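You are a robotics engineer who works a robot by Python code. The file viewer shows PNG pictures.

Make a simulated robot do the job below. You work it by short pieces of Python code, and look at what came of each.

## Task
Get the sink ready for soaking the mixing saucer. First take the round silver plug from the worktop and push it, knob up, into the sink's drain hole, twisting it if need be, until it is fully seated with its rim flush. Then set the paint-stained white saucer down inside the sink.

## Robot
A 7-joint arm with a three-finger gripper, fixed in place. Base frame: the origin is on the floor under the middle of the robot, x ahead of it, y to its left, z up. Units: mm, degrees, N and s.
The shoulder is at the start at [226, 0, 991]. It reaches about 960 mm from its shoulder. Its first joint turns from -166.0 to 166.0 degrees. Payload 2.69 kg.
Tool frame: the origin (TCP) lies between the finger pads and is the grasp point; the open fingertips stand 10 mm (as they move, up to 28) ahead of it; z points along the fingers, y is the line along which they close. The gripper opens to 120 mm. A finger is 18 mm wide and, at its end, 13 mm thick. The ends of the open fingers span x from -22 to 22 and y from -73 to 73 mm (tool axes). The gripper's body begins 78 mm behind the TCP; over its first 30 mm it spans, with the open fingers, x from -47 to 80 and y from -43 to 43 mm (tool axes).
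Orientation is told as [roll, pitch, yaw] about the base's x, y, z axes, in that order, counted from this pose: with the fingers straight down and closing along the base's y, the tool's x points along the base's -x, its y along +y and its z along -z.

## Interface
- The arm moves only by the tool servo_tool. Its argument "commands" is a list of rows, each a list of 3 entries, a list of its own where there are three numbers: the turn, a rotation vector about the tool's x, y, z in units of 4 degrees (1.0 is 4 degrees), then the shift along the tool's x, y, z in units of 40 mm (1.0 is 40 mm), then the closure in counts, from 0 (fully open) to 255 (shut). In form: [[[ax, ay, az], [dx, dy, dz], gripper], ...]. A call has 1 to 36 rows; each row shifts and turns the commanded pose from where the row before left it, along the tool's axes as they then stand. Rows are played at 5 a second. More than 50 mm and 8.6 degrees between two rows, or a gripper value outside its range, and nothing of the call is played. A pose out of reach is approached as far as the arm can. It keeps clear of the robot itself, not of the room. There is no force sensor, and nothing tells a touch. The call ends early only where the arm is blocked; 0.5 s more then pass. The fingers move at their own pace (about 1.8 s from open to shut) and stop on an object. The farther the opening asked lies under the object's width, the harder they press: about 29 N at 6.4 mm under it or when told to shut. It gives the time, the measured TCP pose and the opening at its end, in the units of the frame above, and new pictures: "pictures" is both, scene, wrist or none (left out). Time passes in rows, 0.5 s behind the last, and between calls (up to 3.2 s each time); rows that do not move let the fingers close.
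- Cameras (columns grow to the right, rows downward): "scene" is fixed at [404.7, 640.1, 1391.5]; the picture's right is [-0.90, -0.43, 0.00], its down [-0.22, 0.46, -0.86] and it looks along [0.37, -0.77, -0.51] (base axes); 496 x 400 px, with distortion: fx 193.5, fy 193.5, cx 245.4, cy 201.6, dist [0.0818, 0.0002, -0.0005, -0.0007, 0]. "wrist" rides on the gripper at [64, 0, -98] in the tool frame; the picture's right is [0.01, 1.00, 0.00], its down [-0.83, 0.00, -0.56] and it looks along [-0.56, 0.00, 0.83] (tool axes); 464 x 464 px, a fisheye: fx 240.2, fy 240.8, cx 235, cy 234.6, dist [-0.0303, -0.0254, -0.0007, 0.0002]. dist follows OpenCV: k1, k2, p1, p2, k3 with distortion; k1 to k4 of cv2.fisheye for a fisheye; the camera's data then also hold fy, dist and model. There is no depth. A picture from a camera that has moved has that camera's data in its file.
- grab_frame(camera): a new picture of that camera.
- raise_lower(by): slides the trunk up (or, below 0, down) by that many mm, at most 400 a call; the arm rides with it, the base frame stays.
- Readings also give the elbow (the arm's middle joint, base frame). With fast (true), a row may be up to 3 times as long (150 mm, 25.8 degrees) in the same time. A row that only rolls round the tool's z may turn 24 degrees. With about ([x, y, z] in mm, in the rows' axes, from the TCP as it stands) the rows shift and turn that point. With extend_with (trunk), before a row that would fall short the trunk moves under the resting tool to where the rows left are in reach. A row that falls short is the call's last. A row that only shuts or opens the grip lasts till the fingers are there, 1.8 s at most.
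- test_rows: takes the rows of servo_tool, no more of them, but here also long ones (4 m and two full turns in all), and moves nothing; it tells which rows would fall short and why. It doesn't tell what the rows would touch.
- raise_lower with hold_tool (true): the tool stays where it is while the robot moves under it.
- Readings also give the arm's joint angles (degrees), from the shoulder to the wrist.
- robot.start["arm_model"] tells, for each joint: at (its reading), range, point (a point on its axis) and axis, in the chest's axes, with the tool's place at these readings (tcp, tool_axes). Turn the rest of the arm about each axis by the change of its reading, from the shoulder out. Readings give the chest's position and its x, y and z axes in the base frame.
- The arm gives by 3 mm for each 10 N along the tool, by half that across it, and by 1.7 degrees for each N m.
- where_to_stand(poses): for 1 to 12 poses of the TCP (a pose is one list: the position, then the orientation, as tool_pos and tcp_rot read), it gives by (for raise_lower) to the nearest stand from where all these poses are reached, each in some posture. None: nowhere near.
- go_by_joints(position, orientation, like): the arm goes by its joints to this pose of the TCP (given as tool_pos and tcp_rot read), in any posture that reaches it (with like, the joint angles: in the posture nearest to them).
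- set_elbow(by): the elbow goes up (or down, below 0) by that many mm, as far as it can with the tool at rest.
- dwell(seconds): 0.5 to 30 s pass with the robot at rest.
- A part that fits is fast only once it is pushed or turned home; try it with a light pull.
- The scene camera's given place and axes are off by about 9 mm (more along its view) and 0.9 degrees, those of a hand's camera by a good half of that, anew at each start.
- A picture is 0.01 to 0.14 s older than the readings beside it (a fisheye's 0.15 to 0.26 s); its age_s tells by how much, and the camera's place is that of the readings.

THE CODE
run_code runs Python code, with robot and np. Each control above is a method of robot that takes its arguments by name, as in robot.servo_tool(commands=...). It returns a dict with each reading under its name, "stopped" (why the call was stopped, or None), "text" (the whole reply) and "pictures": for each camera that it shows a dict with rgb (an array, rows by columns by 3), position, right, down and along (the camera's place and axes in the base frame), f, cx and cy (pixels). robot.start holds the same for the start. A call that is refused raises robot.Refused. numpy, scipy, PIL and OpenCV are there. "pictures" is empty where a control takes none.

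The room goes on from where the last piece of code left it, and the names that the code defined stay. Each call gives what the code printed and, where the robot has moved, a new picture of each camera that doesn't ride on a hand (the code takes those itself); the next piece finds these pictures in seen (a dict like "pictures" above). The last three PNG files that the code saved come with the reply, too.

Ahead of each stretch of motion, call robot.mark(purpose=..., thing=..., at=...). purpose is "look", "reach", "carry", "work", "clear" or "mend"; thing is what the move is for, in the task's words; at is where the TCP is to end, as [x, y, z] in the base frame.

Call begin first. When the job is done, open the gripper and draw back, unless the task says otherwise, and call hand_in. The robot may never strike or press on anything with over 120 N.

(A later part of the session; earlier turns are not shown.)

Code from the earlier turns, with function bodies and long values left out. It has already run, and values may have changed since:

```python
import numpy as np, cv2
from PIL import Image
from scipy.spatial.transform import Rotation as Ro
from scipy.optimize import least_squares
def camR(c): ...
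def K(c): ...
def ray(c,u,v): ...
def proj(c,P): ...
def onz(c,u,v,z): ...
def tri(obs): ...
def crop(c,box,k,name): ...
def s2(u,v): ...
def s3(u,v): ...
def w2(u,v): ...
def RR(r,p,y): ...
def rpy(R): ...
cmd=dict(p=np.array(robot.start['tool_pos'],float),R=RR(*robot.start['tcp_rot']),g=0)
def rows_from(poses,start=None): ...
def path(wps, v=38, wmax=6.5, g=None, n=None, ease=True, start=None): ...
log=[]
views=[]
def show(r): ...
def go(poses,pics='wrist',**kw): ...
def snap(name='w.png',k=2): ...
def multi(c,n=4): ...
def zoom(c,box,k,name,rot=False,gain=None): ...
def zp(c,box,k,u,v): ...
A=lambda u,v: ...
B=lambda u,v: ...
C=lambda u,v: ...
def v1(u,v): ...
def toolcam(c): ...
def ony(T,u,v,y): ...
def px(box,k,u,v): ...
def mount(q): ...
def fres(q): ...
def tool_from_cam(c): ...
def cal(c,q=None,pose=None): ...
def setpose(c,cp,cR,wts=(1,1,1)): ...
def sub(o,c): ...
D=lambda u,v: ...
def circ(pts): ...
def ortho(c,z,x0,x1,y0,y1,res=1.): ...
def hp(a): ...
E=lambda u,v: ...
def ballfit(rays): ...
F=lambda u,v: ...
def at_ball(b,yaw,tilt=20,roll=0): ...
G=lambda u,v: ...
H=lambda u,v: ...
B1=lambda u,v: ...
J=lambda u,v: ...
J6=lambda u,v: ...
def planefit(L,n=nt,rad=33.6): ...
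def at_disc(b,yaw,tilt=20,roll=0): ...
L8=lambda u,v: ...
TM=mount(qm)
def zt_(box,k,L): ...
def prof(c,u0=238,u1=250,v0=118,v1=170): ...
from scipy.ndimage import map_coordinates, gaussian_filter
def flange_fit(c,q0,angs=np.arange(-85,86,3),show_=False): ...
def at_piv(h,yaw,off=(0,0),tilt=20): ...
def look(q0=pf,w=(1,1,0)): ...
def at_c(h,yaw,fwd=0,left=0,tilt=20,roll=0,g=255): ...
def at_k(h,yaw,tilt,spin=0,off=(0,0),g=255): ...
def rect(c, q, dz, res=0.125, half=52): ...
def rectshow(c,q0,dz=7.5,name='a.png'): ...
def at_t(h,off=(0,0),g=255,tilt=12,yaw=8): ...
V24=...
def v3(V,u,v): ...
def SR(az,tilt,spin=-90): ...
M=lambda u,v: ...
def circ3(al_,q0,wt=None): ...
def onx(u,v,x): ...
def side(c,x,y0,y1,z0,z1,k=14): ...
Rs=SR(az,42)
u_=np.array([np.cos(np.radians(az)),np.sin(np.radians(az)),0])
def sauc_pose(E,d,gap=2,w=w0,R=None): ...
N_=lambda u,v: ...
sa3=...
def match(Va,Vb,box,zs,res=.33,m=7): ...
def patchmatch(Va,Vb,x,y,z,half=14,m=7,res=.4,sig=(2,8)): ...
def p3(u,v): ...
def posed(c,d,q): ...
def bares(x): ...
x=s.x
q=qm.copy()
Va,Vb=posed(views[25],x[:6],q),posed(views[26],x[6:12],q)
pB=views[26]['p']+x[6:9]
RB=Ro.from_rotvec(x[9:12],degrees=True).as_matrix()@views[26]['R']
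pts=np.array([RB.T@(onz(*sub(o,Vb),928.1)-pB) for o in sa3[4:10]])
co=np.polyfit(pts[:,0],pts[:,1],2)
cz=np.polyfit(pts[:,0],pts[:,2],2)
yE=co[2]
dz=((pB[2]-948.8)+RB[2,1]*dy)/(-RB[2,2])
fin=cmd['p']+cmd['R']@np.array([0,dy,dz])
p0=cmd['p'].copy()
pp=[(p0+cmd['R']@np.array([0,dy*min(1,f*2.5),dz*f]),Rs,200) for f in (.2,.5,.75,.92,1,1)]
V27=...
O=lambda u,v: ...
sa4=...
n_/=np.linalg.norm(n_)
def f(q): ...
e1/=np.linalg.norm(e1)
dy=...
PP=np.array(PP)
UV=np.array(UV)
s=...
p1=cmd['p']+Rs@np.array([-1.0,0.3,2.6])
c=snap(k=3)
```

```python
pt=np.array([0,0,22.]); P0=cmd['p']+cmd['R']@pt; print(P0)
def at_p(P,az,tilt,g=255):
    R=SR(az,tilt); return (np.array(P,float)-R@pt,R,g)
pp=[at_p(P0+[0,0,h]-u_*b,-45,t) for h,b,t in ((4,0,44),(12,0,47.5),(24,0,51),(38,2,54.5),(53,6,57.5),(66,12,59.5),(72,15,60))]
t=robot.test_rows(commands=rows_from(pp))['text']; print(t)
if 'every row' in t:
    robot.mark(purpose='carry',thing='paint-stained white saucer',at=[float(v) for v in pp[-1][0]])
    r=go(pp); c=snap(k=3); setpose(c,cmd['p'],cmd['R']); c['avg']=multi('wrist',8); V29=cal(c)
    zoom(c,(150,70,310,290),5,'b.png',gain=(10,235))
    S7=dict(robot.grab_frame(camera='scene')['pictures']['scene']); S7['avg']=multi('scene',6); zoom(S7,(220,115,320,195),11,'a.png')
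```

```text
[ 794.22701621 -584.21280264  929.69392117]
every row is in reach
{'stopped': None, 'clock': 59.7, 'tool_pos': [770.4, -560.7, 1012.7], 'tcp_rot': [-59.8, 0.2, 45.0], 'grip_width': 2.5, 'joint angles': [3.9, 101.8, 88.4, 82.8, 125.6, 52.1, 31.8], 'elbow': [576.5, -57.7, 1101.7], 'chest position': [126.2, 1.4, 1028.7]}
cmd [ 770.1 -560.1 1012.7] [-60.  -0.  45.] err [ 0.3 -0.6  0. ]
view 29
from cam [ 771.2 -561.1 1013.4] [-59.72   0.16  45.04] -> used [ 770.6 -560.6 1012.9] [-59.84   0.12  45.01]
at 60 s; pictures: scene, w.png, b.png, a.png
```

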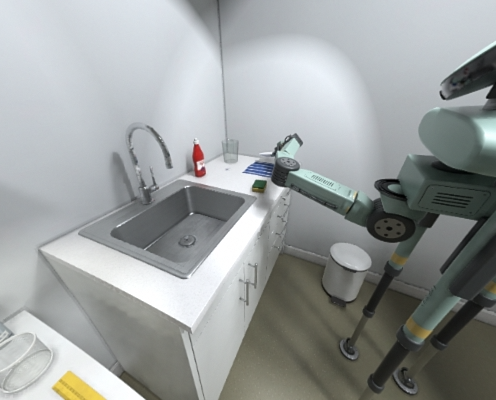

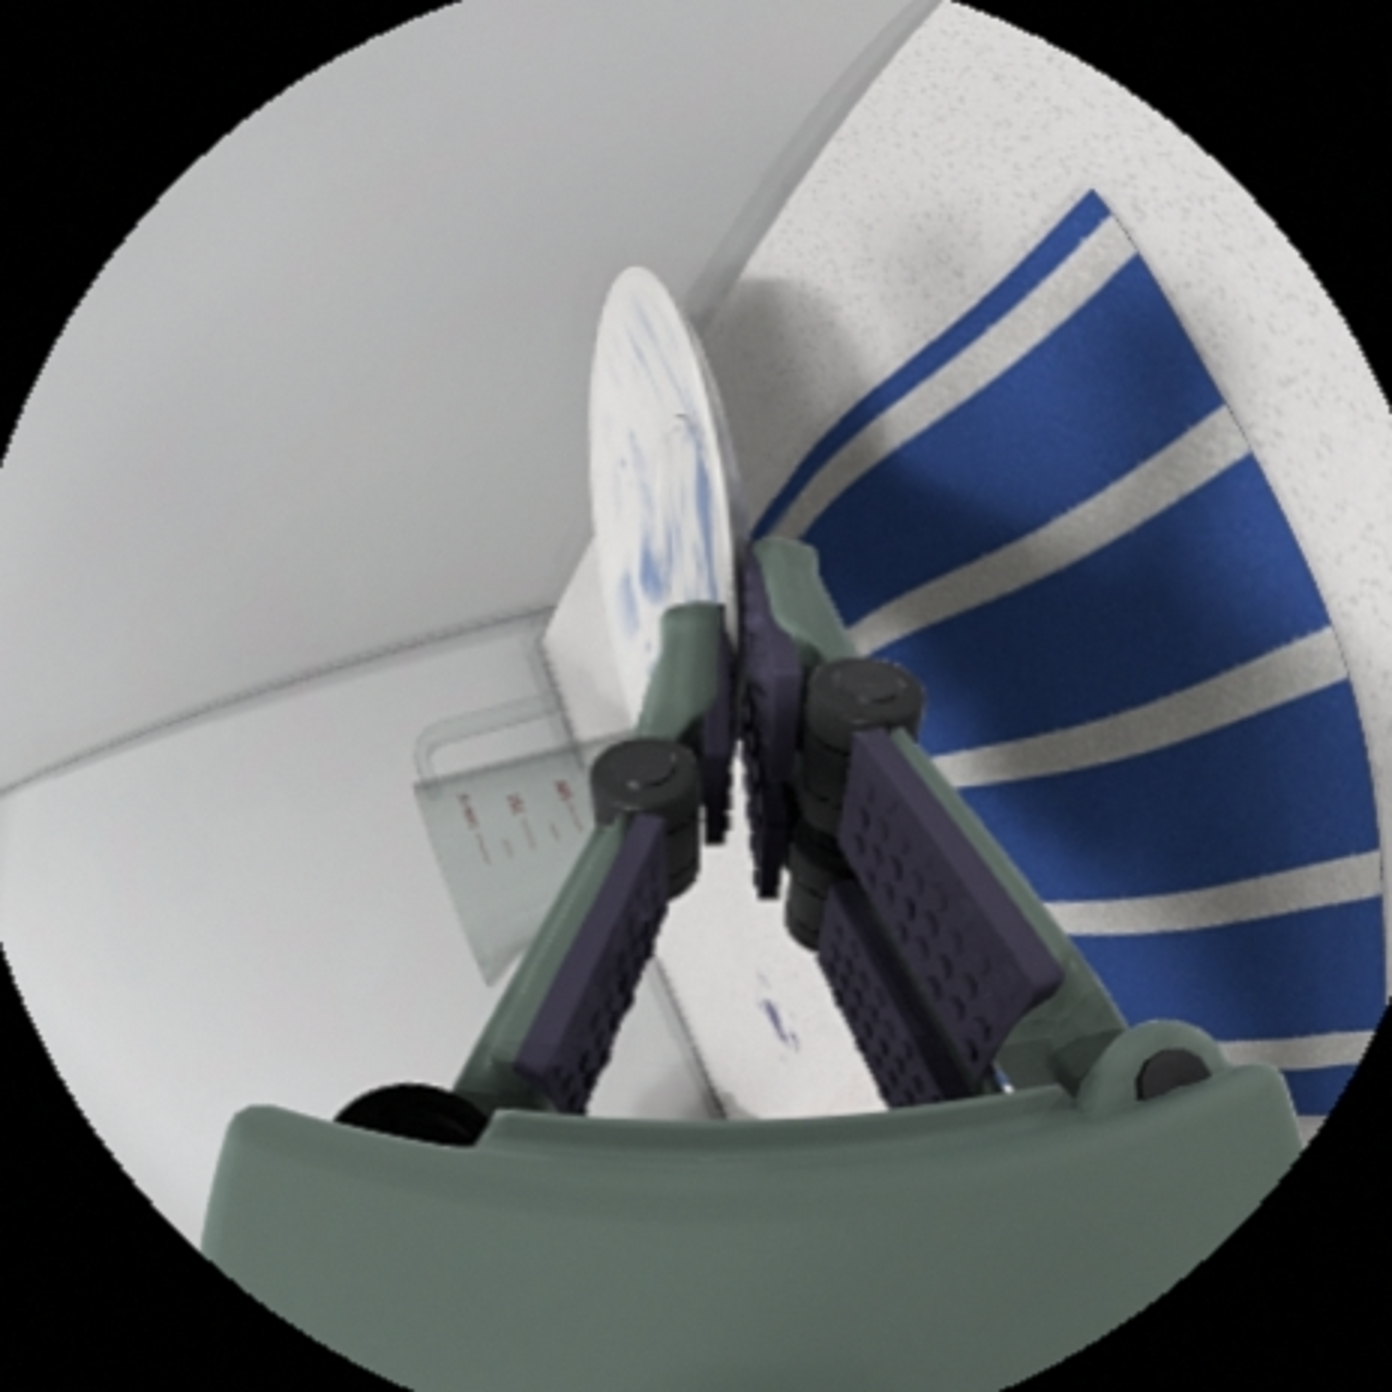

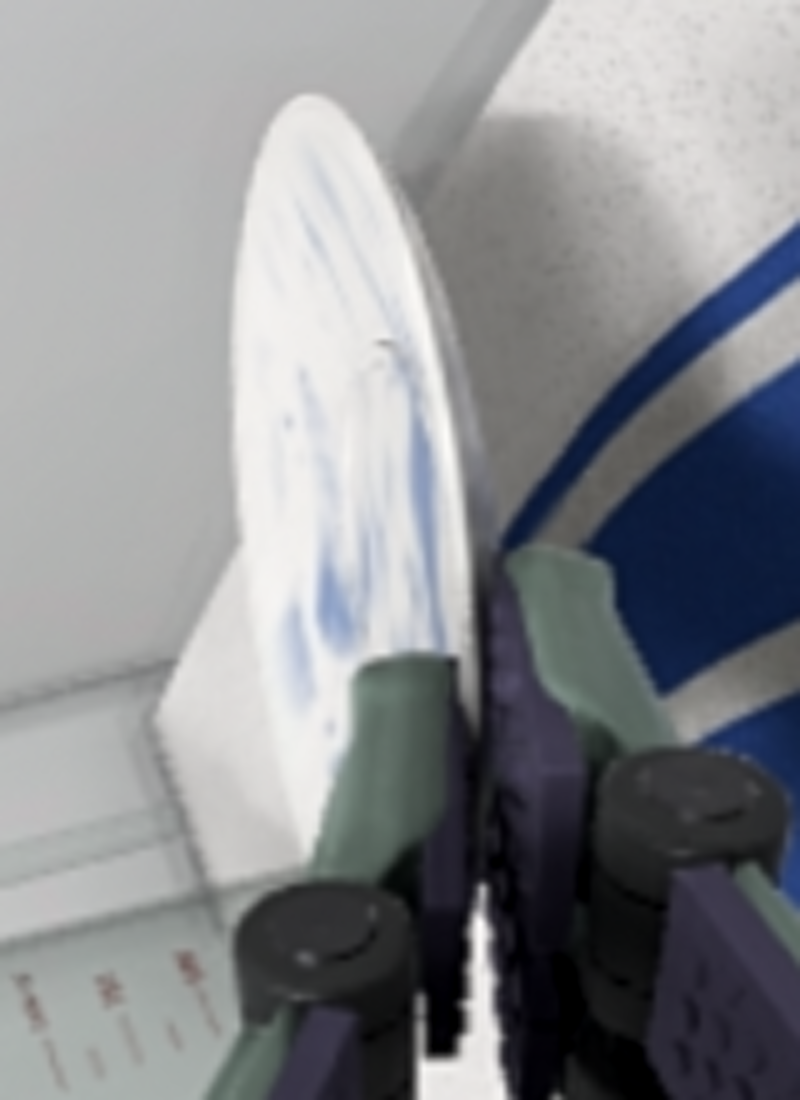

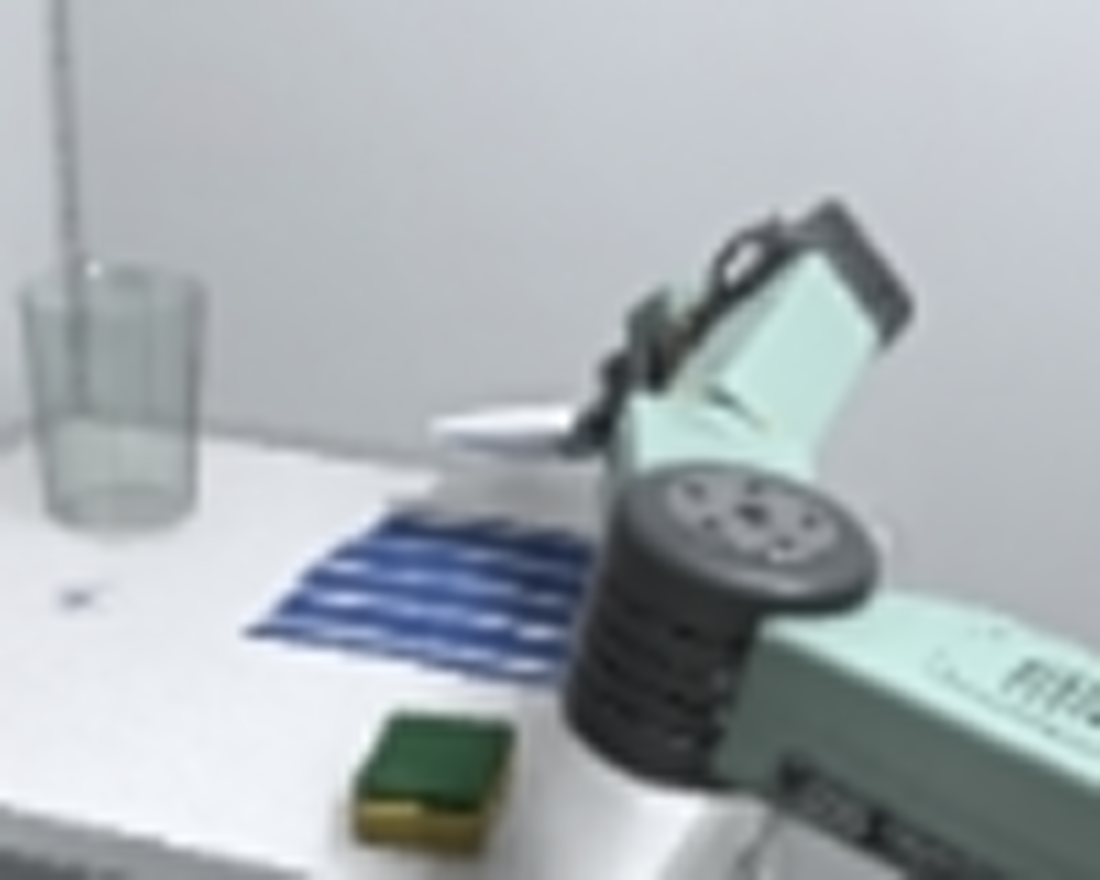

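```python
def saucer_fit(L,q0):
    def f(q):
        n=np.array([q[3],-1,q[4]]); n/=np.linalg.norm(n); a=np.cross(n,[0,0,1.]); a/=np.linalg.norm(a); b=np.cross(n,a)
        th=np.linspace(0,2*np.pi,1500); uv=proj(TM,q[:3]+75.9*(np.cos(th)[:,None]*a+np.sin(th)[:,None]*b))
        out=[np.min(np.hypot(*(uv-[u,v]).T)) for _,u,v in L]
        e=np.array([0,0,-1.]); e-=n*(e@n); e/=np.linalg.norm(e); E=q[:3]+75.9*e
        return np.r_[out,(E[1]-0)/1.5]
    s=least_squares(f,q0,diff_step=1e-3,x_scale=[1,1,1,.01,.01]); q=s.x; n=np.array([q[3],-1,q[4]]); n/=np.linalg.norm(n)
    e=np.array([0,0,-1.]); e-=n*(e@n); e/=np.linalg.norm(e)
    return q[:3].round(1),n.round(3),(q[:3]+75.9*e).round(1),s.fun.round(1)
L=[zp(TM,(150,70),5,*a) for a in [(310,95),(345,112),(385,185),(425,300),(455,430),(470,560),(475,680),(275,125),(245,200),(232,310),(233,450),(248,600),(275,740),(305,850)]]
sc_t,sn_t,se_t,e=saucer_fit(L,[-2,-22,88,0.01,-.3]); print(sc_t,sn_t,se_t,e,'world n',views[29]['R']@sn_t)
AM=robot.start['arm_model']; at0=np.array(AM['at']); PT=np.array(AM['point']); AX=np.array(AM['axis']); AX/=np.linalg.norm(AX,axis=1)[:,None]
def fk(j,chest):
    R=np.eye(3); t=np.zeros(3); pts=[];axs=[]
    for i in range(7):
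        pts.append(R@PT[i]+t); axs.append(R@AX[i]); Ri=Ro.from_rotvec(AX[i]*(j[i]-at0[i]),degrees=True).as_matrix(); t=t+R@(PT[i]-Ri@PT[i]); R=R@Ri
    return R@AM['tcp']+t+chest,R@np.array(AM['tool_axes']).T,np.array(pts)+chest,np.array(axs)
r=log[-1]; ch=np.array(r['chest position']); j0=np.array(r['joint angles']); p_,R_,pts,_=fk(j0,ch); print(p_.round(1),rpy(R_).round(1),pts[3].round(0))
def ik(p,R,j,w=.02):
    def f(x):
        a,b,_,_=fk(x,ch); return np.r_[a-p,Ro.from_matrix(b.T@R).as_rotvec()*300,(x-j)*w]
    return least_squares(f,j).x
def follow(pp,j):
    out=[]
    for p,R,g in pp:
        j=ik(p,R,j); _,_,pts,_=fk(j,ch); out.append((j,pts))
    return out
def rimclear(pts):
    a,b=pts[4],pts[5]; s_=np.linspace(0,1,60)[:,None]; Q=np.vstack([pts[3]+(a-pts[3])*s_,a+(b-a)*s_])
    d=[]
    for P in Q:
        inside=760<P[0]<1120 and -110<P[1]<345
        dx=min(P[0]-760,P[1]+110,345-P[1]) if inside else max(0,628-P[0])
        d.append(np.hypot(dx,max(0,P[2]-914)))
    return min(d)
for az_,tl,C in ((-55,45,(1000,8)),(-55,50,(1000,8)),(-65,50,(975,0)),(-45,45,(1010,5))):
    uu=np.array([np.cos(np.radians(az_)),np.sin(np.radians(az_))]); P=np.r_[np.array(C)-70*uu,760]
    pp=path([at_p((830,-300,1015),-48,58)[:2],at_p((P[0]-30,P[1]-20,1000),az_,56)[:2],at_p(P,az_,tl)[:2]],v=35)
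    o_=follow(pp,j0); j,pts=o_[-1]; print(az_,tl,P.round(0),j.round(0),'elbow',pts[3].round(0),'wrist',pts[5].round(0),'clear',round(rimclear(pts)))
```

```text
[ -2.2 -24.7  91.1] [ 0.008 -0.947 -0.321] [-2.4 -0.3 19.2] [ 0.1  0.2  0.6  0.3  0.4  0.2  0.2  0.6  0.1  0.1  0.1  0.1  0.1  0.1
 -0.2] world n [ 0.13599022 -0.14433535  0.9800959 ]
[ 770.8 -558.9 1010.7] [-59.7   0.3  45. ] [ 575.  -58. 1103.]
-55 45 [960.  65. 760.] [-46.  74.  76.  56.  75.  64. 146.] elbow [494. 228. 939.] wrist [856. 214. 942.] clear 18
-55 50 [960.  65. 760.] [-47.  71.  73.  56.  74.  62. 149.] elbow [485. 231. 923.] wrist [847. 227. 925.] clear 1
-65 50 [945.  63. 760.] [-43.  72.  70.  47.  70.  72. 162.] elbow [502. 214. 930.] wrist [862. 242. 925.] clear 5
-45 45 [961.  54. 760.] [-50.  75.  81.  67.  82.  54. 127.] elbow [476. 248. 941.] wrist [832. 183. 942.] clear 21
at 60 s; pictures: none, as the robot has not moved
```

```python
def swivel(pts):
    s_,w_=pts[1],pts[5]; a=(w_-s_)/np.linalg.norm(w_-s_); e=pts[3]-s_; e-=a*(e@a); left=np.cross([0,0,1.],a); left/=np.linalg.norm(left); up=np.cross(a,left)
    return np.degrees(np.arctan2(e@up,e@left))
def iks(p,R,j,sw):
    def f(x):
        a,b,pts,_=fk(x,ch); return np.r_[a-p,Ro.from_matrix(b.T@R).as_rotvec()*300,(swivel(pts)-sw),(x-j)*.005]
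    return least_squares(f,j).x
print('now',swivel(fk(j0,ch)[2]))
wp1=[at_p((815,-400,1015),-47,60)[:2],at_p((890,-110,1012),-52,57)[:2],at_p((932,52,965),-55,53)[:2]]
pp=path(wp1+[at_p((960,59,758),-55,50)[:2]],v=40)
for sw in (10,30,45,60,75):
    j=j0.copy()
    for s_ in np.linspace(6,sw,5): j=iks(cmd['p'],cmd['R'],j,s_)
    e0=fk(j,ch)[2][3]; J=[j]
    for p,R,g in pp: j=iks(p,R,j,sw); J.append(j)
    pts=fk(j,ch)[2]; J=np.array(J)
    fm=follow(pp,J[0])[-1]
    print(sw,'elbow now',e0.round(0),'end',pts[3].round(0),'clear',round(rimclear(pts)),'j',j.round(0),'range',J.min(0).round(0),J.max(0).round(0),'| min-motion: sw',round(swivel(fm[1])),'clear',round(rimclear(fm[1])))
```

```text
now 6.6901036680654205
10 elbow now [ 572.  -59. 1116.] end [ 494.  243. 1000.] clear 29 j [-47.  87. 103.  57.  38.  48. 159.] range [-57.  87.  85.  57.  36.  33.  30.] [  4. 106. 103. 104. 124.  54. 159.] | min-motion: sw -21 clear 3
30 elbow now [ 546.  -67. 1184.] end [ 507.  229. 1045.] clear 42 j [-44.  96. 121.  57.  13.  44. 171.] range [-55.  96.  98.  57.  12.  19.  21.] [  6. 122. 121. 104. 116.  50. 171.] | min-motion: sw -12 clear 13
45 elbow now [ 516.  -85. 1227.] end [ 518.  210. 1074.] clear 49 j [-40. 101. 135.  57.  -8.  44. 181.] range [-51. 101. 109.  57.  -9.   8.  13.] [ 11. 133. 135. 104. 113.  49. 181.] | min-motion: sw 67 clear 58
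60 elbow now [ 481. -111. 1260.] end [ 531.  184. 1096.] clear 55 j [-34. 106. 149.  57. 152. -46.  11.] range [-43. 106. 124.  57. 106. -52. -31.] [ 19. 144. 149. 104. 155.  21.  11.] | min-motion: sw 60 clear 55
75 elbow now [ 441. -144. 1281.] end [ 545.  152. 1110.] clear 60 j [ -27.  108.  164.   57.  314.   51. -162.] range [ -32.  108.  147.   57.  104.    5. -172.] [ 31. 152. 164. 104. 316.  57.  -3.] | min-motion: sw 54 clear 53
at 60 s; pictures: none, as the robot has not moved
```

```python
lim=np.array(AM['range'])
def evalp(az_,tl,C,sw,jinit):
    uu=np.array([np.cos(np.radians(az_)),np.sin(np.radians(az_))]); P=np.r_[np.array(C)-70*uu,758]
    p,R,_=at_p(P,az_,tl); j=iks(p,R,jinit,sw); a,b,pts,_=fk(j,ch)
    return P,j,pts,np.linalg.norm(a-p),rimclear(pts)
for az_,C,ji in ((-55,(1000,2),[-47,87,103,57,38,48,159]),(-65,(985,-2),[-47,87,103,57,38,48,159]),(-75,(950,-2),[-47,87,103,57,38,48,159]),(50,(1015,238),[-20,90,100,60,120,80,0]),(60,(1005,240),[-20,90,100,60,120,80,0]),(75,(965,240),[-20,90,100,60,120,80,0]),(90,(900,235),[-20,90,100,60,120,80,0]),(90,(880,215),[-20,90,100,60,120,80,0])):
    for tl in (45,50,55):
        out=[]
        for sw in (5,30):
            P,j,pts,e,cl=evalp(az_,tl,C,sw,np.array(ji,float)); out.append(f"sw{sw} cl {cl:.0f} e {e:.1f} j {j.round(0)}")
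        print(az_,tl,'pinch',P[:2].round(0),'wrist',pts[5].round(0),*out)
```

```text
-55 45 pinch [960.  59.] wrist [856. 208. 940.] sw5 cl 41 e 0.0 j [-46.  86.  98.  56.  50.  53. 151.] sw30 cl 58 e 0.0 j [-42.  97. 120.  56.  20.  46. 164.]
-55 50 pinch [960.  59.] wrist [847. 221. 923.] sw5 cl 25 e 0.0 j [-48.  84.  99.  57.  44.  50. 157.] sw30 cl 41 e 0.0 j [-44.  96. 121.  57.  13.  44. 171.]
-55 55 pinch [960.  59.] wrist [839. 232. 906.] sw5 cl 8 e 0.0 j [-49.  83.  99.  57.  38.  48. 163.] sw30 cl 24 e 0.0 j [-45.  94. 121.  57.   5.  44. 178.]
-65 45 pinch [955.  61.] wrist [879. 226. 940.] sw5 cl 44 e 0.0 j [-41.  85.  97.  43.  44.  64. 166.] sw30 cl 60 e 0.0 j [-38.  94. 121.  43.  17.  60. 175.]
-65 50 pinch [955.  61.] wrist [872. 240. 923.] sw5 cl 29 e 0.0 j [-42.  84.  98.  42.  38.  64. 171.] sw30 cl 45 e 0.0 j [-39.  92. 121.  42.  11.  60. 180.]
-65 55 pinch [955.  61.] wrist [866. 253. 906.] sw5 cl 13 e 0.0 j [-42.  82.  98.  41.  33.  64. 175.] sw30 cl 28 e 0.0 j [-39.  91. 122.  41.   5.  61. 185.]
-75 45 pinch [932.  66.] wrist [885. 241. 940.] sw5 cl 44 e 0.0 j [-38.  85.  97.  36.  42.  75. 177.] sw30 cl 59 e 0.0 j [-36.  92. 121.  36.  16.  71. 184.]
-75 50 pinch [932.  66.] wrist [881. 256. 923.] sw5 cl 30 e 0.0 j [-38.  83.  97.  33.  37.  76. 181.] sw30 cl 43 e 0.0 j [-36.  90. 121.  33.  11.  73. 187.]
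-75 55 pinch [932.  66.] wrist [877. 269. 906.] sw5 cl 14 e 0.0 j [-37.  82.  97.  29.  31.  78. 185.] sw30 cl 26 e 0.0 j [-35.  88. 121.  29.   6.  76. 191.]
50 45 pinch [970. 184.] wrist [853.  45. 940.] sw5 cl 43 e 0.0 j [-38.  86.  99.  69. 136.  77.  -0.] sw30 cl 64 e 0.0 j [-34.  99. 120.  69. 118.  66.  -9.]
50 50 pinch [970. 184.] wrist [843.  33. 923.] sw5 cl 28 e 0.0 j [-39.  85. 100.  71. 143.  78.  -4.] sw30 cl 48 e 0.0 j [-34.  99. 120.  71. 125.  67. -14.]
50 55 pinch [970. 184.] wrist [834.  23. 906.] sw5 cl 11 e 0.0 j [-39.  84. 101.  73. 149.  79.  -7.] sw30 cl 31 e 0.0 j [-33.  98. 121.  73. 132.  70. -19.]
60 45 pinch [970. 179.] wrist [879.  22. 940.] sw5 cl 47 e 0.0 j [-32.  86.  98.  60. 135.  82.  -5.] sw30 cl 71 e 0.0 j [-28.  98. 120.  60. 115.  72. -13.]
60 50 pinch [970. 179.] wrist [871.   9. 923.] sw5 cl 33 e 0.0 j [-32.  85.  99.  62. 141.  84.  -9.] sw30 cl 57 e 0.0 j [-27.  97. 121.  62. 121.  74. -17.]
60 55 pinch [970. 179.] wrist [865.  -3. 906.] sw5 cl 17 e 0.0 j [-31.  83. 100.  63. 147.  85. -11.] sw30 cl 42 e 0.0 j [-27.  96. 121.  63. 127.  76. -21.]
75 45 pinch [947. 172.] wrist [900.  -3. 940.] sw5 cl 50 e 0.0 j [-25.  85.  98.  51. 133.  92. -14.] sw30 cl 75 e 0.0 j [-22.  96. 120.  51. 110.  82. -20.]
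75 50 pinch [947. 172.] wrist [896. -18. 923.] sw5 cl 36 e 0.0 j [-24.  84.  98.  52. 138.  93. -16.] sw30 cl 62 e 0.0 j [-21.  94. 121.  52. 115.  84. -23.]
75 55 pinch [947. 172.] wrist [892. -31. 906.] sw5 cl 22 e 0.0 j [-23.  83.  99.  52. 143.  95. -18.] sw30 cl 48 e 0.0 j [-20.  93. 121.  52. 120.  87. -25.]
90 45 pinch [900. 165.] wrist [900. -17. 940.] sw5 cl 50 e 0.0 j [-24.  85.  98.  51. 129. 102. -26.] sw30 cl 75 e 0.0 j [-21.  96. 120.  51. 105.  93. -31.]
90 50 pinch [900. 165.] wrist [900. -32. 923.] sw5 cl 37 e 0.0 j [-22.  84.  98.  50. 133. 104. -26.] sw30 cl 62 e 0.0 j [-19.  94. 121.  50. 110.  95. -32.]
90 55 pinch [900. 165.] wrist [900. -46. 906.] sw5 cl 23 e 0.0 j [-20.  83.  99.  48. 138. 106. -27.] sw30 cl 48 e 0.0 j [-17.  92. 122.  48. 114.  97. -33.]
90 45 pinch [880. 145.] wrist [880. -37. 940.] sw5 cl 48 e 0.0 j [-26.  86.  98.  59. 127. 106. -31.] sw30 cl 73 e 0.0 j [-22.  97. 120.  59. 105.  95. -36.]
90 50 pinch [880. 145.] wrist [880. -52. 923.] sw5 cl 35 e 0.0 j [-24.  84.  99.  58. 132. 108. -31.] sw30 cl 59 e 0.0 j [-20.  96. 121.  58. 109.  97. -37.]
90 55 pinch [880. 145.] wrist [880. -66. 906.] sw5 cl 21 e 0.0 j [-22.  83.  99.  56. 137. 110. -31.] sw30 cl 44 e 0.0 j [-18.  94. 121.  56. 113. 100. -38.]
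at 60 s; pictures: none, as the robot has not moved
```

```python
def ppath(wps,**kw):
    # smooth path of the pinch point
    pp=path([(np.array(P,float),SR(a,t)) for P,a,t in wps],start=(cmd['p']+cmd['R']@pt,cmd['R']),**kw)
    return [(p-R@pt,R,g) for p,R,g in pp]
pp=ppath([((835,-380,1018),-22,60),((885,-90,1018),32,59),((910,105,995),70,57),((919,158,915),80,54)],v=36,wmax=6.5,g=255)
rows=rows_from(pp); print(len(rows),max(np.linalg.norm(x[0])*4 for x in rows),max(np.linalg.norm(x[1])*40 for x in rows))
j=j0.copy()
for p,R,g in pp:
    j=iks(p,R,j,6); pts=fk(j,ch)[2]; Cw=p+R@sc_t; far=p+R@(2*sc_t-se_t)
    print((p+R@pt).round(0),'far',far.round(0),'wrist',pts[5].round(0),'j',j.round(0),round(rimclear(pts)))
t=robot.test_rows(commands=rows)['text']; print(t)
```

```text
25 6.282255466277228 35.301721539489996
[ 787. -562. 1003.] far [ 895. -662.  975.] wrist [ 626. -408. 1132.] j [  3. 102.  88.  84. 127.  54.  31.] 195
[ 795. -537. 1006.] far [ 907. -631.  978.] wrist [ 625. -392. 1135.] j [  0. 102.  87.  87. 128.  56.  28.] 197
[ 804. -503. 1010.] far [ 923. -589.  982.] wrist [ 625. -370. 1139.] j [ -3. 102.  86.  91. 129.  60.  25.] 199
[ 813. -470. 1013.] far [ 938. -547.  985.] wrist [ 626. -350. 1142.] j [ -7. 103.  85.  94. 130.  63.  23.] 202
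[ 822. -436. 1016.] far [ 952. -505.  988.] wrist [ 626. -329. 1145.] j [-10. 103.  84.  97. 131.  66.  20.] 204
[ 830. -403. 1018.] far [ 964. -462.  990.] wrist [ 627. -310. 1146.] j [-13. 103.  84.  99. 132.  69.  18.] 206
[ 837. -369. 1018.] far [ 976. -417.  990.] wrist [ 628. -293. 1147.] j [-16. 103.  83. 101. 133.  72.  16.] 207
[ 844. -335. 1018.] far [ 987. -368.  990.] wrist [ 628. -283. 1147.] j [-17. 103.  83. 102. 134.  77.  12.] 208
[ 851. -301. 1018.] far [ 996. -318.  989.] wrist [ 630. -273. 1148.] j [-19. 103.  83. 103. 134.  82.   9.] 209
[ 857. -267. 1018.] far [1003. -268.  989.] wrist [ 635. -263. 1148.] j [-20. 103.  83. 104. 135.  86.   7.] 210
[ 863. -233. 1018.] far [1008. -218.  989.] wrist [ 642. -253. 1149.] j [-22. 103.  83. 103. 135.  90.   4.] 211
[ 868. -199. 1018.] far [1011. -169.  988.] wrist [ 651. -243. 1149.] j [-23. 103.  83. 103. 135.  94.   2.] 212
[ 874. -166. 1018.] far [1012. -119.  988.] wrist [ 663. -233. 1150.] j [-24. 103.  83. 102. 135.  98.   0.] 212
[ 879. -132. 1018.] far [1012.  -71.  988.] wrist [ 677. -222. 1150.] j [-25. 103.  83. 100. 135. 101.  -2.] 213
[ 884.  -99. 1018.] far [1009.  -24.  988.] wrist [ 693. -210. 1150.] j [-26. 103.  84.  98. 135. 104.  -3.] 212
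[ 888.  -66. 1018.] far [1005.   23.  987.] wrist [ 712. -197. 1151.] j [-27. 103.  84.  95. 135. 106.  -5.] 212
[ 893.  -31. 1016.] far [999.  70. 984.] wrist [ 732. -180. 1151.] j [-28. 103.  85.  92. 135. 108.  -6.] 211
[ 897.    4. 1013.] far [991. 116. 980.] wrist [ 754. -161. 1149.] j [-28. 103.  86.  89. 135. 110.  -7.] 209
[ 901.   38. 1009.] far [982. 159. 975.] wrist [ 777. -141. 1146.] j [-29. 103.  86.  84. 135. 111.  -8.] 206
[ 905.   70. 1004.] far [972. 198. 969.] wrist [ 802. -121. 1142.] j [-28. 102.  88.  79. 135. 112.  -9.] 202
[909.  97. 997.] far [961. 232. 962.] wrist [ 828. -103. 1137.] j [-27. 102.  89.  73. 135. 113. -10.] 197
[912. 120. 985.] far [954. 258. 947.] wrist [ 848.  -84. 1128.] j [-27. 101.  90.  68. 135. 112. -11.] 190
[916. 140. 956.] far [948. 280. 915.] wrist [ 864.  -65. 1102.] j [-27.  99.  92.  65. 135. 111. -12.] 174
[918. 153. 928.] far [944. 293. 886.] wrist [ 877.  -53. 1078.] j [-26.  97.  93.  61. 135. 110. -14.] 158
[919. 158. 915.] far [942. 299. 872.] wrist [ 883.  -47. 1066.] j [-26.  96.  94.  60. 135. 109. -15.] 151
every row is in reach
at 60 s; pictures: scene
```

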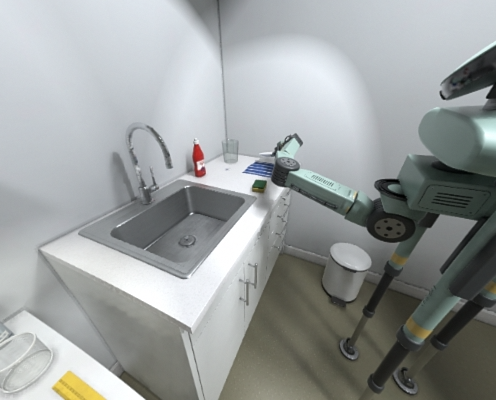

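```python
pp=ppath([((835,-380,1018),-25,60),((888,-90,1018),22,59),((915,105,995),60,57),((926,158,915),73,54)],v=36,wmax=6.5,g=255)
t=robot.test_rows(commands=rows_from(pp))['text']; print(t,len(pp))
if 'every row' in t:
    robot.mark(purpose='carry',thing='paint-stained white saucer',at=[float(v) for v in pp[-1][0]])
    r=go(pp); c=snap(k=3); setpose(c,cmd['p'],cmd['R']); c['avg']=multi('wrist',8); V30=cal(c)
    ch=np.array(r['chest position']); j0=np.array(r['joint angles']); print('swivel',swivel(fk(j0,ch)[2]))
    S7=dict(robot.grab_frame(camera='scene')['pictures']['scene']); S7['avg']=multi('scene',6); zoom(S7,(110,130,330,280),6,'a.png')
```

```text
every row is in reach 25
{'stopped': None, 'clock': 65.3, 'tool_pos': [922.7, 141.8, 926.7], 'tcp_rot': [-53.7, -0.1, 162.9], 'grip_width': 2.5, 'joint angles': [-29.2, 99.2, 97.8, 65.9, 130.0, 102.8, -14.0], 'elbow': [552.5, 145.2, 1081.6], 'chest position': [125.7, -0.0, 1027.4]}
cmd [920.8 141.  927.9] [-54.   0. 163.] err [ 1.9  0.8 -1.2]
view 30
from cam [922.5 140.8 927.2] [-5.3680e+01 -1.0000e-02  1.6279e+02] -> used [922.  141.2 927.3] [-5.379e+01 -4.000e-02  1.629e+02]
swivel 11.52564152291669
at 65 s; pictures: scene, w.png, a.png
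```

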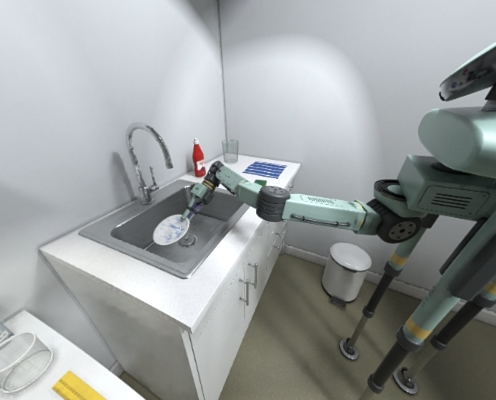

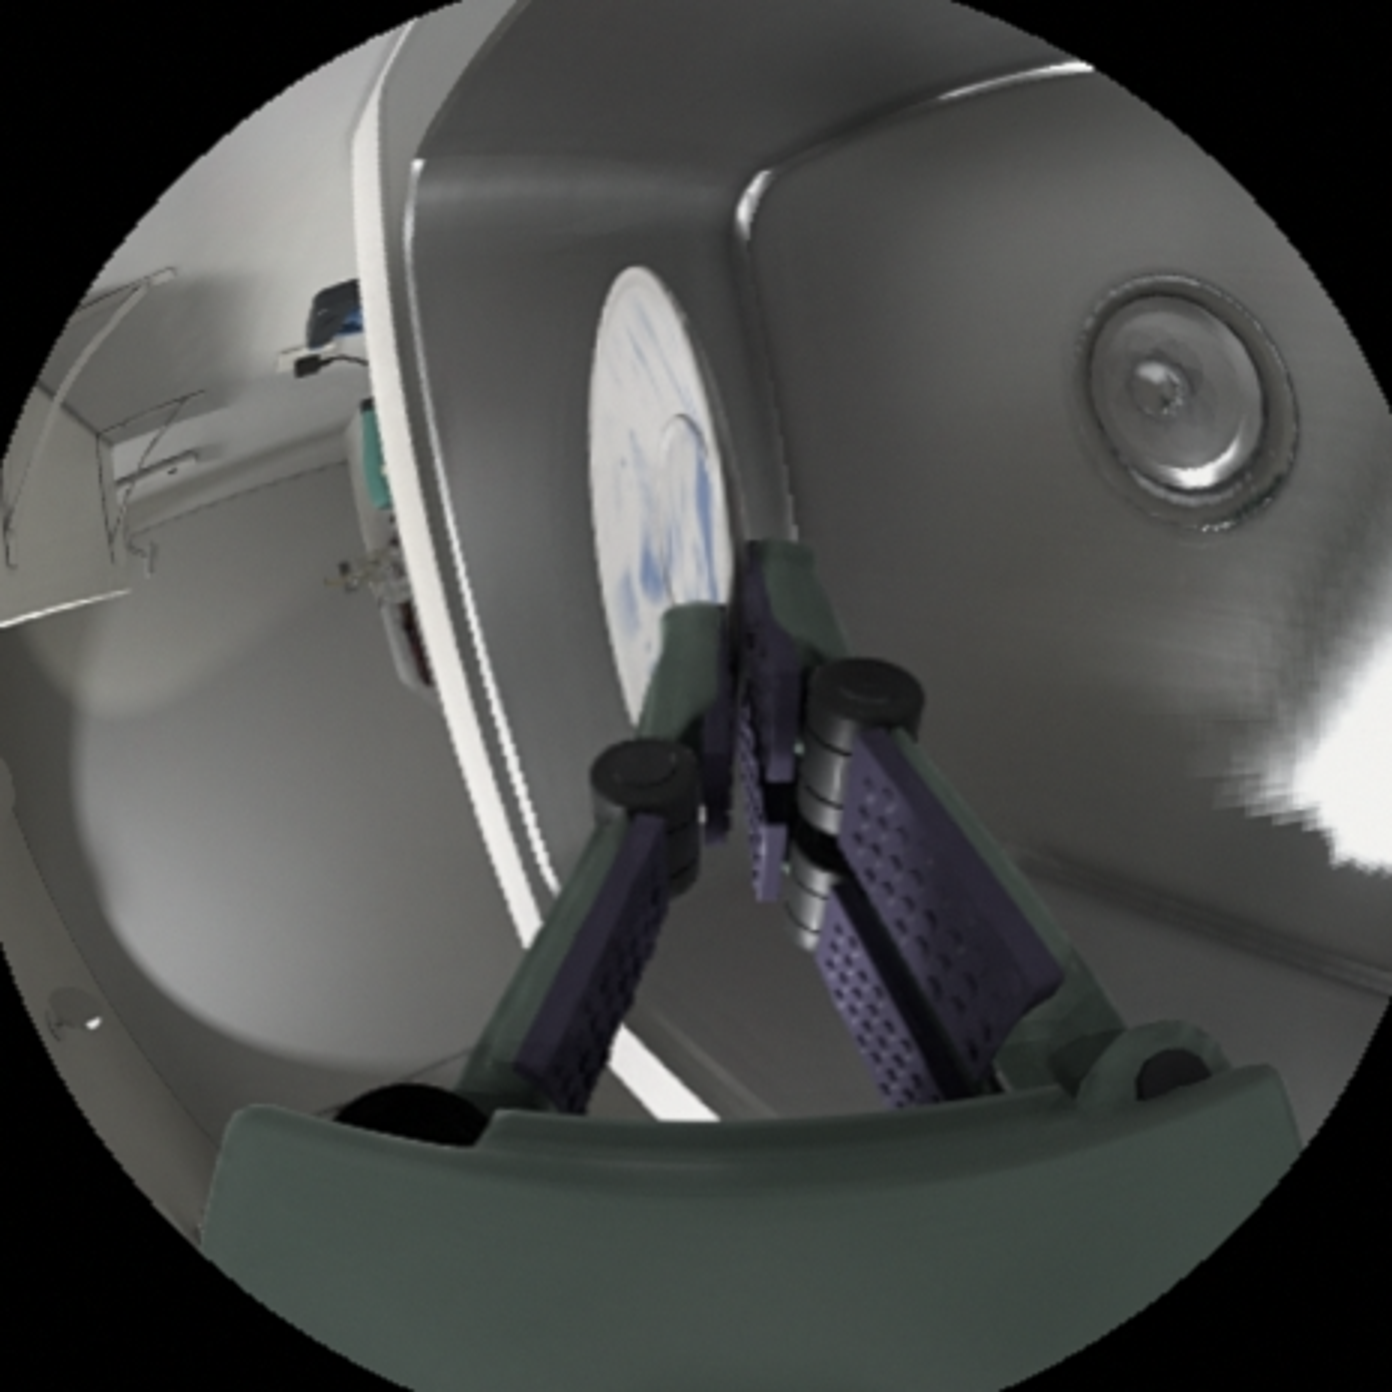

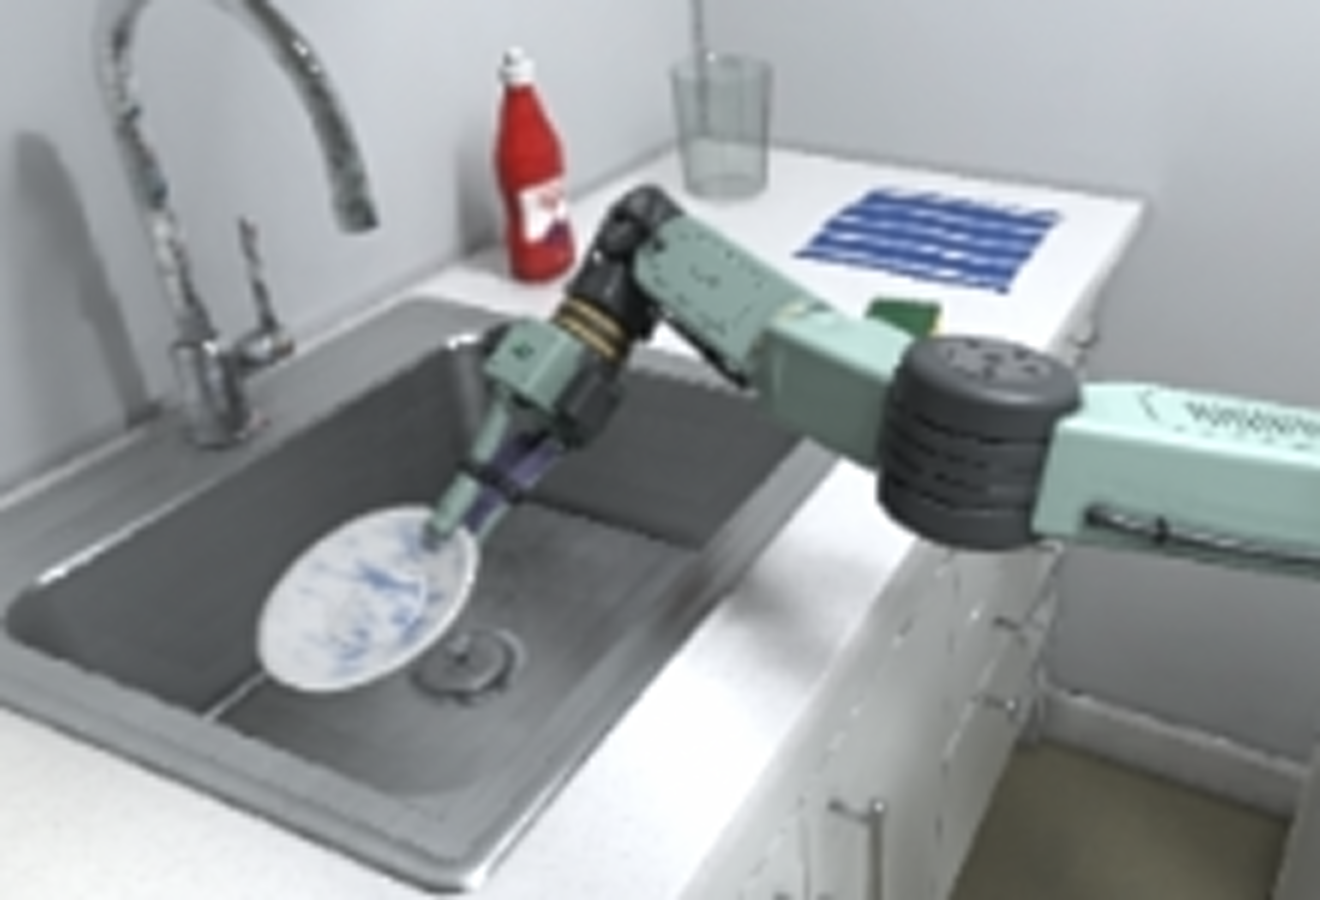

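```python
a=ortho(V30,739,915,1035,60,180,.125); a=np.clip((a-20)*1.9,0,255).astype(np.uint8); Image.fromarray(a).save('b.png')
print('cam',V30['position'].round(0))
for p in [(940,97),(1080,66),(765,180),(745,230),(770,380),(795,520),(1010,850),(1200,920),(1385,990)]: print(p,onz(*v3(V30,*p),741).round(0))
for p in [(420,160),(412,260),(440,480),(480,670),(550,880),(470,85)]: print('top',p,onz(*v3(V30,*p),912).round(0))
```

```text
cam [967.  49. 990.]
(940, 97) [1112.  193.  741.]
(1080, 66) [1111.  122.  741.]
(765, 180) [1107.  308.  741.]
(745, 230) [1084.  332.  741.]
(770, 380) [999. 335. 741.]
(795, 520) [923. 334. 741.]
(1010, 850) [770. 206. 741.]
(1200, 920) [771. 101. 741.]
(1385, 990) [768.  -8. 741.]
top (420, 160) [1119.  316.  912.]
top (412, 260) [1079.  343.  912.]
top (440, 480) [979. 356. 912.]
top (480, 670) [891. 365. 912.]
top (550, 880) [782. 352. 912.]
top (470, 85) [1116.  251.  912.]
at 65 s; pictures: b.png
```

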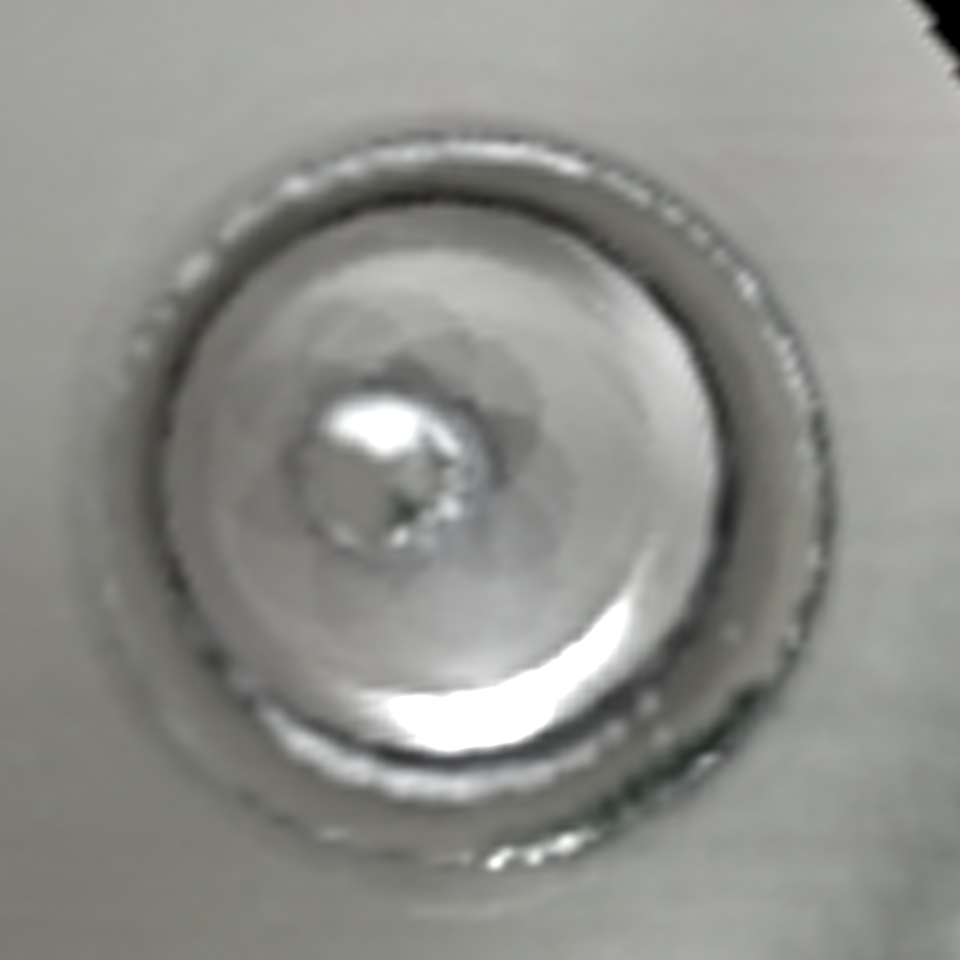

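```python
views[30]['avg']=multi('wrist',24); V30=cal(views[30])
res=.125; a=ortho(V30,739,915,1035,60,180,res); g=a.mean(2)
def o2w(u,v): return np.array([1035-v*res,180-u*res])
def ringfit(g,c0,r0,r1,mode,angs):
    c0=np.array(c0,float); 
    for it in range(3):
        P=[]
        for an in np.radians(angs):
            rr=np.arange(r0,r1,.05); xy=c0+rr[:,None]*[np.cos(an),np.sin(an)]
            pr=map_coordinates(g,[(1035-xy[:,0])/res,(180-xy[:,1])/res],order=1)
            i=np.argmin(pr) if mode=='min' else np.argmin(np.gradient(gaussian_filter(pr,4)))
            if 3<i<len(rr)-4: P.append(xy[i])
        P=np.array(P); s=least_squares(lambda q:np.hypot(*(P-q[:2]).T)-q[2],[*c0,(r0+r1)/2],loss='soft_l1',f_scale=.2); c0=s.x[:2]
    return s.x.round(2),len(P),s.fun.std().round(2),P
fl=ringfit(g,o2w(466,501),44.5,48,'min',np.arange(0,360,4)); pl=ringfit(g,o2w(442,478),32.5,36.5,'grad',np.arange(0,360,4))
print(fl[:3],pl[:3],'offset',pl[0][:2]-fl[0][:2])
im=np.clip((a-20)*1.9,0,255).astype(np.uint8).copy()
for P,col in ((fl[3],(255,0,0)),(pl[3],(0,255,0))):
    for x_,y_ in P: cv2.circle(im,(int((180-y_)/res),int((1035-x_)/res)),2,col,-1)
Image.fromarray(im).save('b.png')
ims=[]
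for V in (cal(views[21]),cal(views[23]),V24,V30):
    b=np.clip(ortho(V,739,915,1035,60,180,.2)*1.4,0,255).astype(np.uint8).copy(); ims.append(b)
Image.fromarray(np.vstack([np.hstack(ims[:2]),np.hstack(ims[2:])])).save('a.png')
```

```text
(array([972.33, 122.78,  46.19]), 69, np.float64(0.45)) (array([975.49, 124.94,  34.27]), 90, np.float64(0.39)) offset [3.16 2.16]
at 65 s; pictures: b.png, a.png
```

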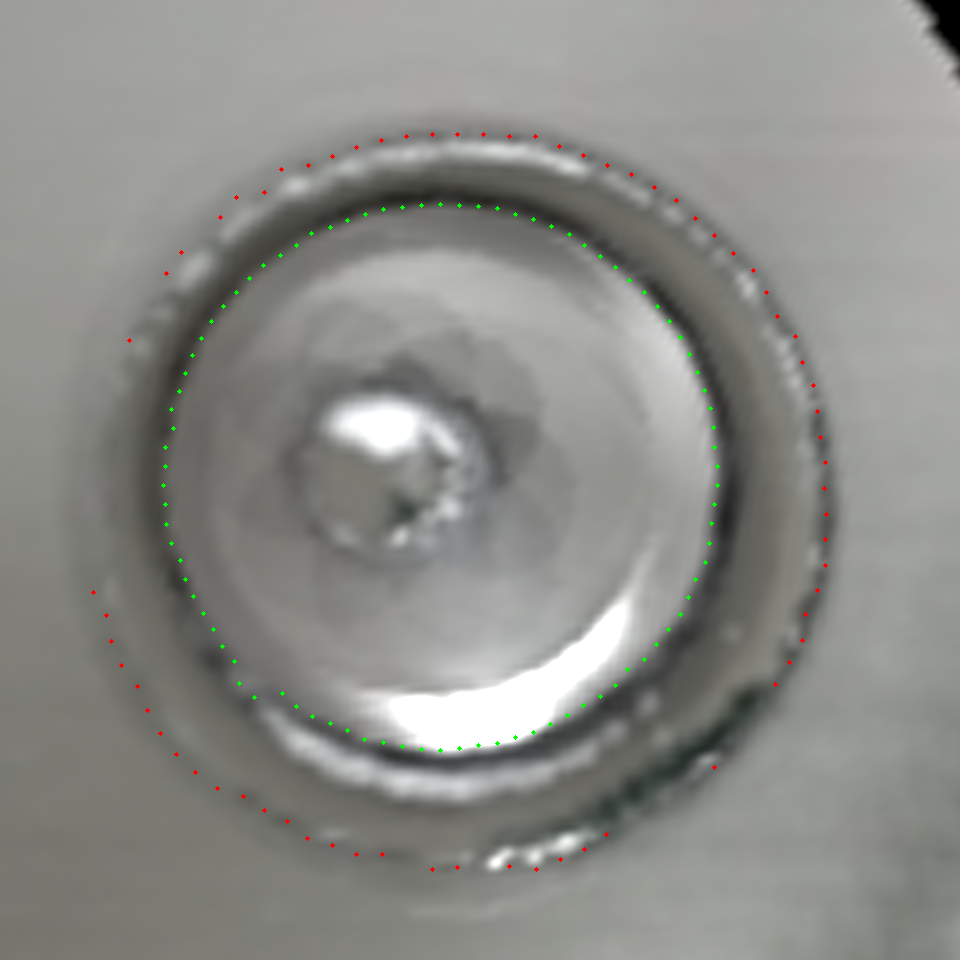

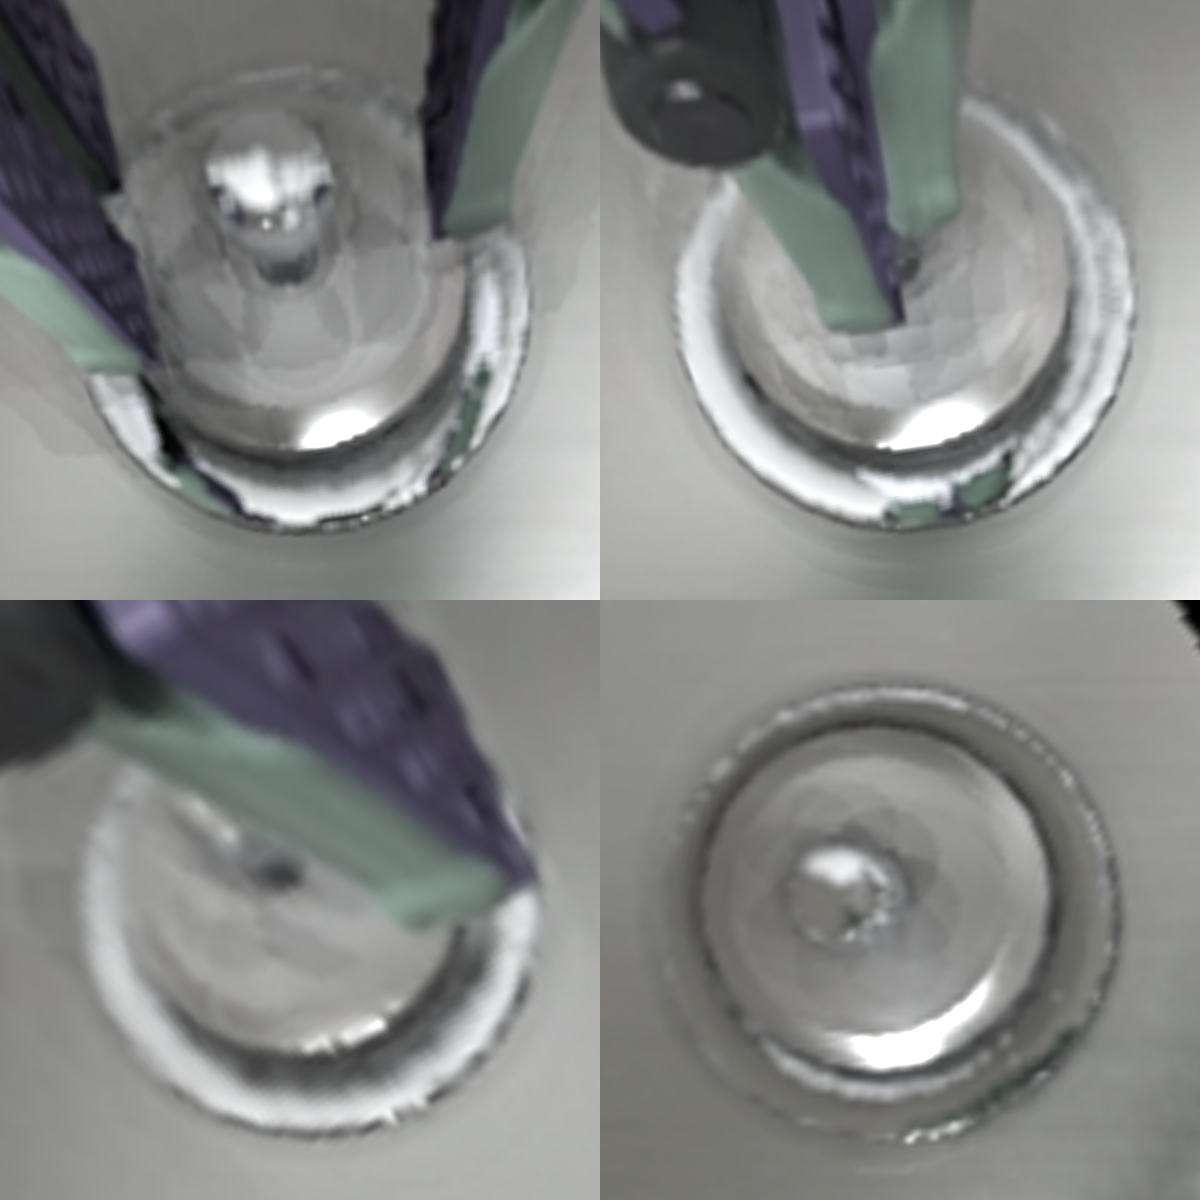

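```python
azp=10; up_=np.array([np.cos(np.radians(azp)),np.sin(np.radians(azp)),0]); Pk=np.array([876,-290,931.5])
pp=ppath([((917,110,992),61,57),((893,-80,1018),30,58),(Pk+up_*10+[0,30,72],13,55),(Pk+up_*10+[0,0,36],azp,52)],v=36,wmax=6.5,g=255)
pp+=[at_p(Pk+up_*b+[0,0,h],azp,52) for b,h in ((10,30),(7.5,21),(4.5,12),(2,5),(0,0),(0,0))]
for p,R,g in pp: print((p+R@pt).round(0),'far',(p+R@(2*sc_t-se_t)).round(0))
t=robot.test_rows(commands=rows_from(pp))['text']; print(t,len(pp))
if 'every row' in t:
    robot.mark(purpose='mend',thing='paint-stained white saucer: park it while the plug is centred',at=[float(v) for v in pp[-1][0]])
    r=go(pp); c=snap(k=3); setpose(c,cmd['p'],cmd['R']); c['avg']=multi('wrist',8); V31=cal(c)
    zoom(c,(120,70,310,290),5,'b.png',gain=(10,245))
    S7=dict(robot.grab_frame(camera='scene')['pictures']['scene']); S7['avg']=multi('scene',6); zoom(S7,(190,130,300,210),11,'a.png')
```

```text
[925. 153. 928.] far [969. 290. 886.]
[923. 142. 954.] far [974. 276. 914.]
[919. 123. 983.] far [981. 254. 945.]
[916. 101. 995.] far [989. 226. 960.]
[ 911.   73. 1003.] far [996. 191. 968.]
[ 906.   40. 1009.] far [1002.  150.  974.]
[ 901.    5. 1013.] far [1007.  105.  979.]
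[ 897.  -32. 1016.] far [1012.   58.  983.]
[ 894.  -67. 1018.] far [1016.   11.  985.]
[ 892. -101. 1018.] far [1019.  -31.  984.]
[ 890. -137. 1017.] far [1021.  -74.  981.]
[ 888. -173. 1015.] far [1022. -118.  978.]
[ 887. -208. 1012.] far [1023. -160.  973.]
[ 886. -239. 1007.] far [1024. -199.  968.]
[ 886. -265. 1000.] far [1025. -233.  958.]
[ 886. -281.  979.] far [1025. -253.  933.]
[ 886. -288.  968.] far [1025. -262.  919.]
[ 886. -288.  962.] far [1025. -262.  913.]
[ 883. -289.  952.] far [1022. -262.  904.]
[ 880. -289.  944.] far [1019. -263.  895.]
[ 878. -290.  936.] far [1017. -263.  888.]
[ 876. -290.  932.] far [1015. -263.  883.]
[ 876. -290.  932.] far [1015. -263.  883.]
every row is in reach 23
{'stopped': None, 'clock': 70.1, 'tool_pos': [858.4, -293.6, 945.7], 'tcp_rot': [-53.1, 0.0, 99.9], 'grip_width': 3.8, 'joint angles': [-9.6, 101.7, 92.9, 90.6, 131.4, 88.5, -2.6], 'elbow': [580.1, 25.4, 1097.3], 'chest position': [125.4, -0.0, 1027.4]}
cmd [ 858.9 -293.   945. ] [-52.   0. 100.] err [-0.5 -0.6  0.7]
view 31
from cam [ 860.  -293.5  947.2] [-53.13  -0.1   99.92] -> used [ 859.1 -293.4  946. ] [-5.274e+01 -3.000e-02  9.994e+01]
at 70 s; pictures: scene, w.png, b.png, a.png
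```

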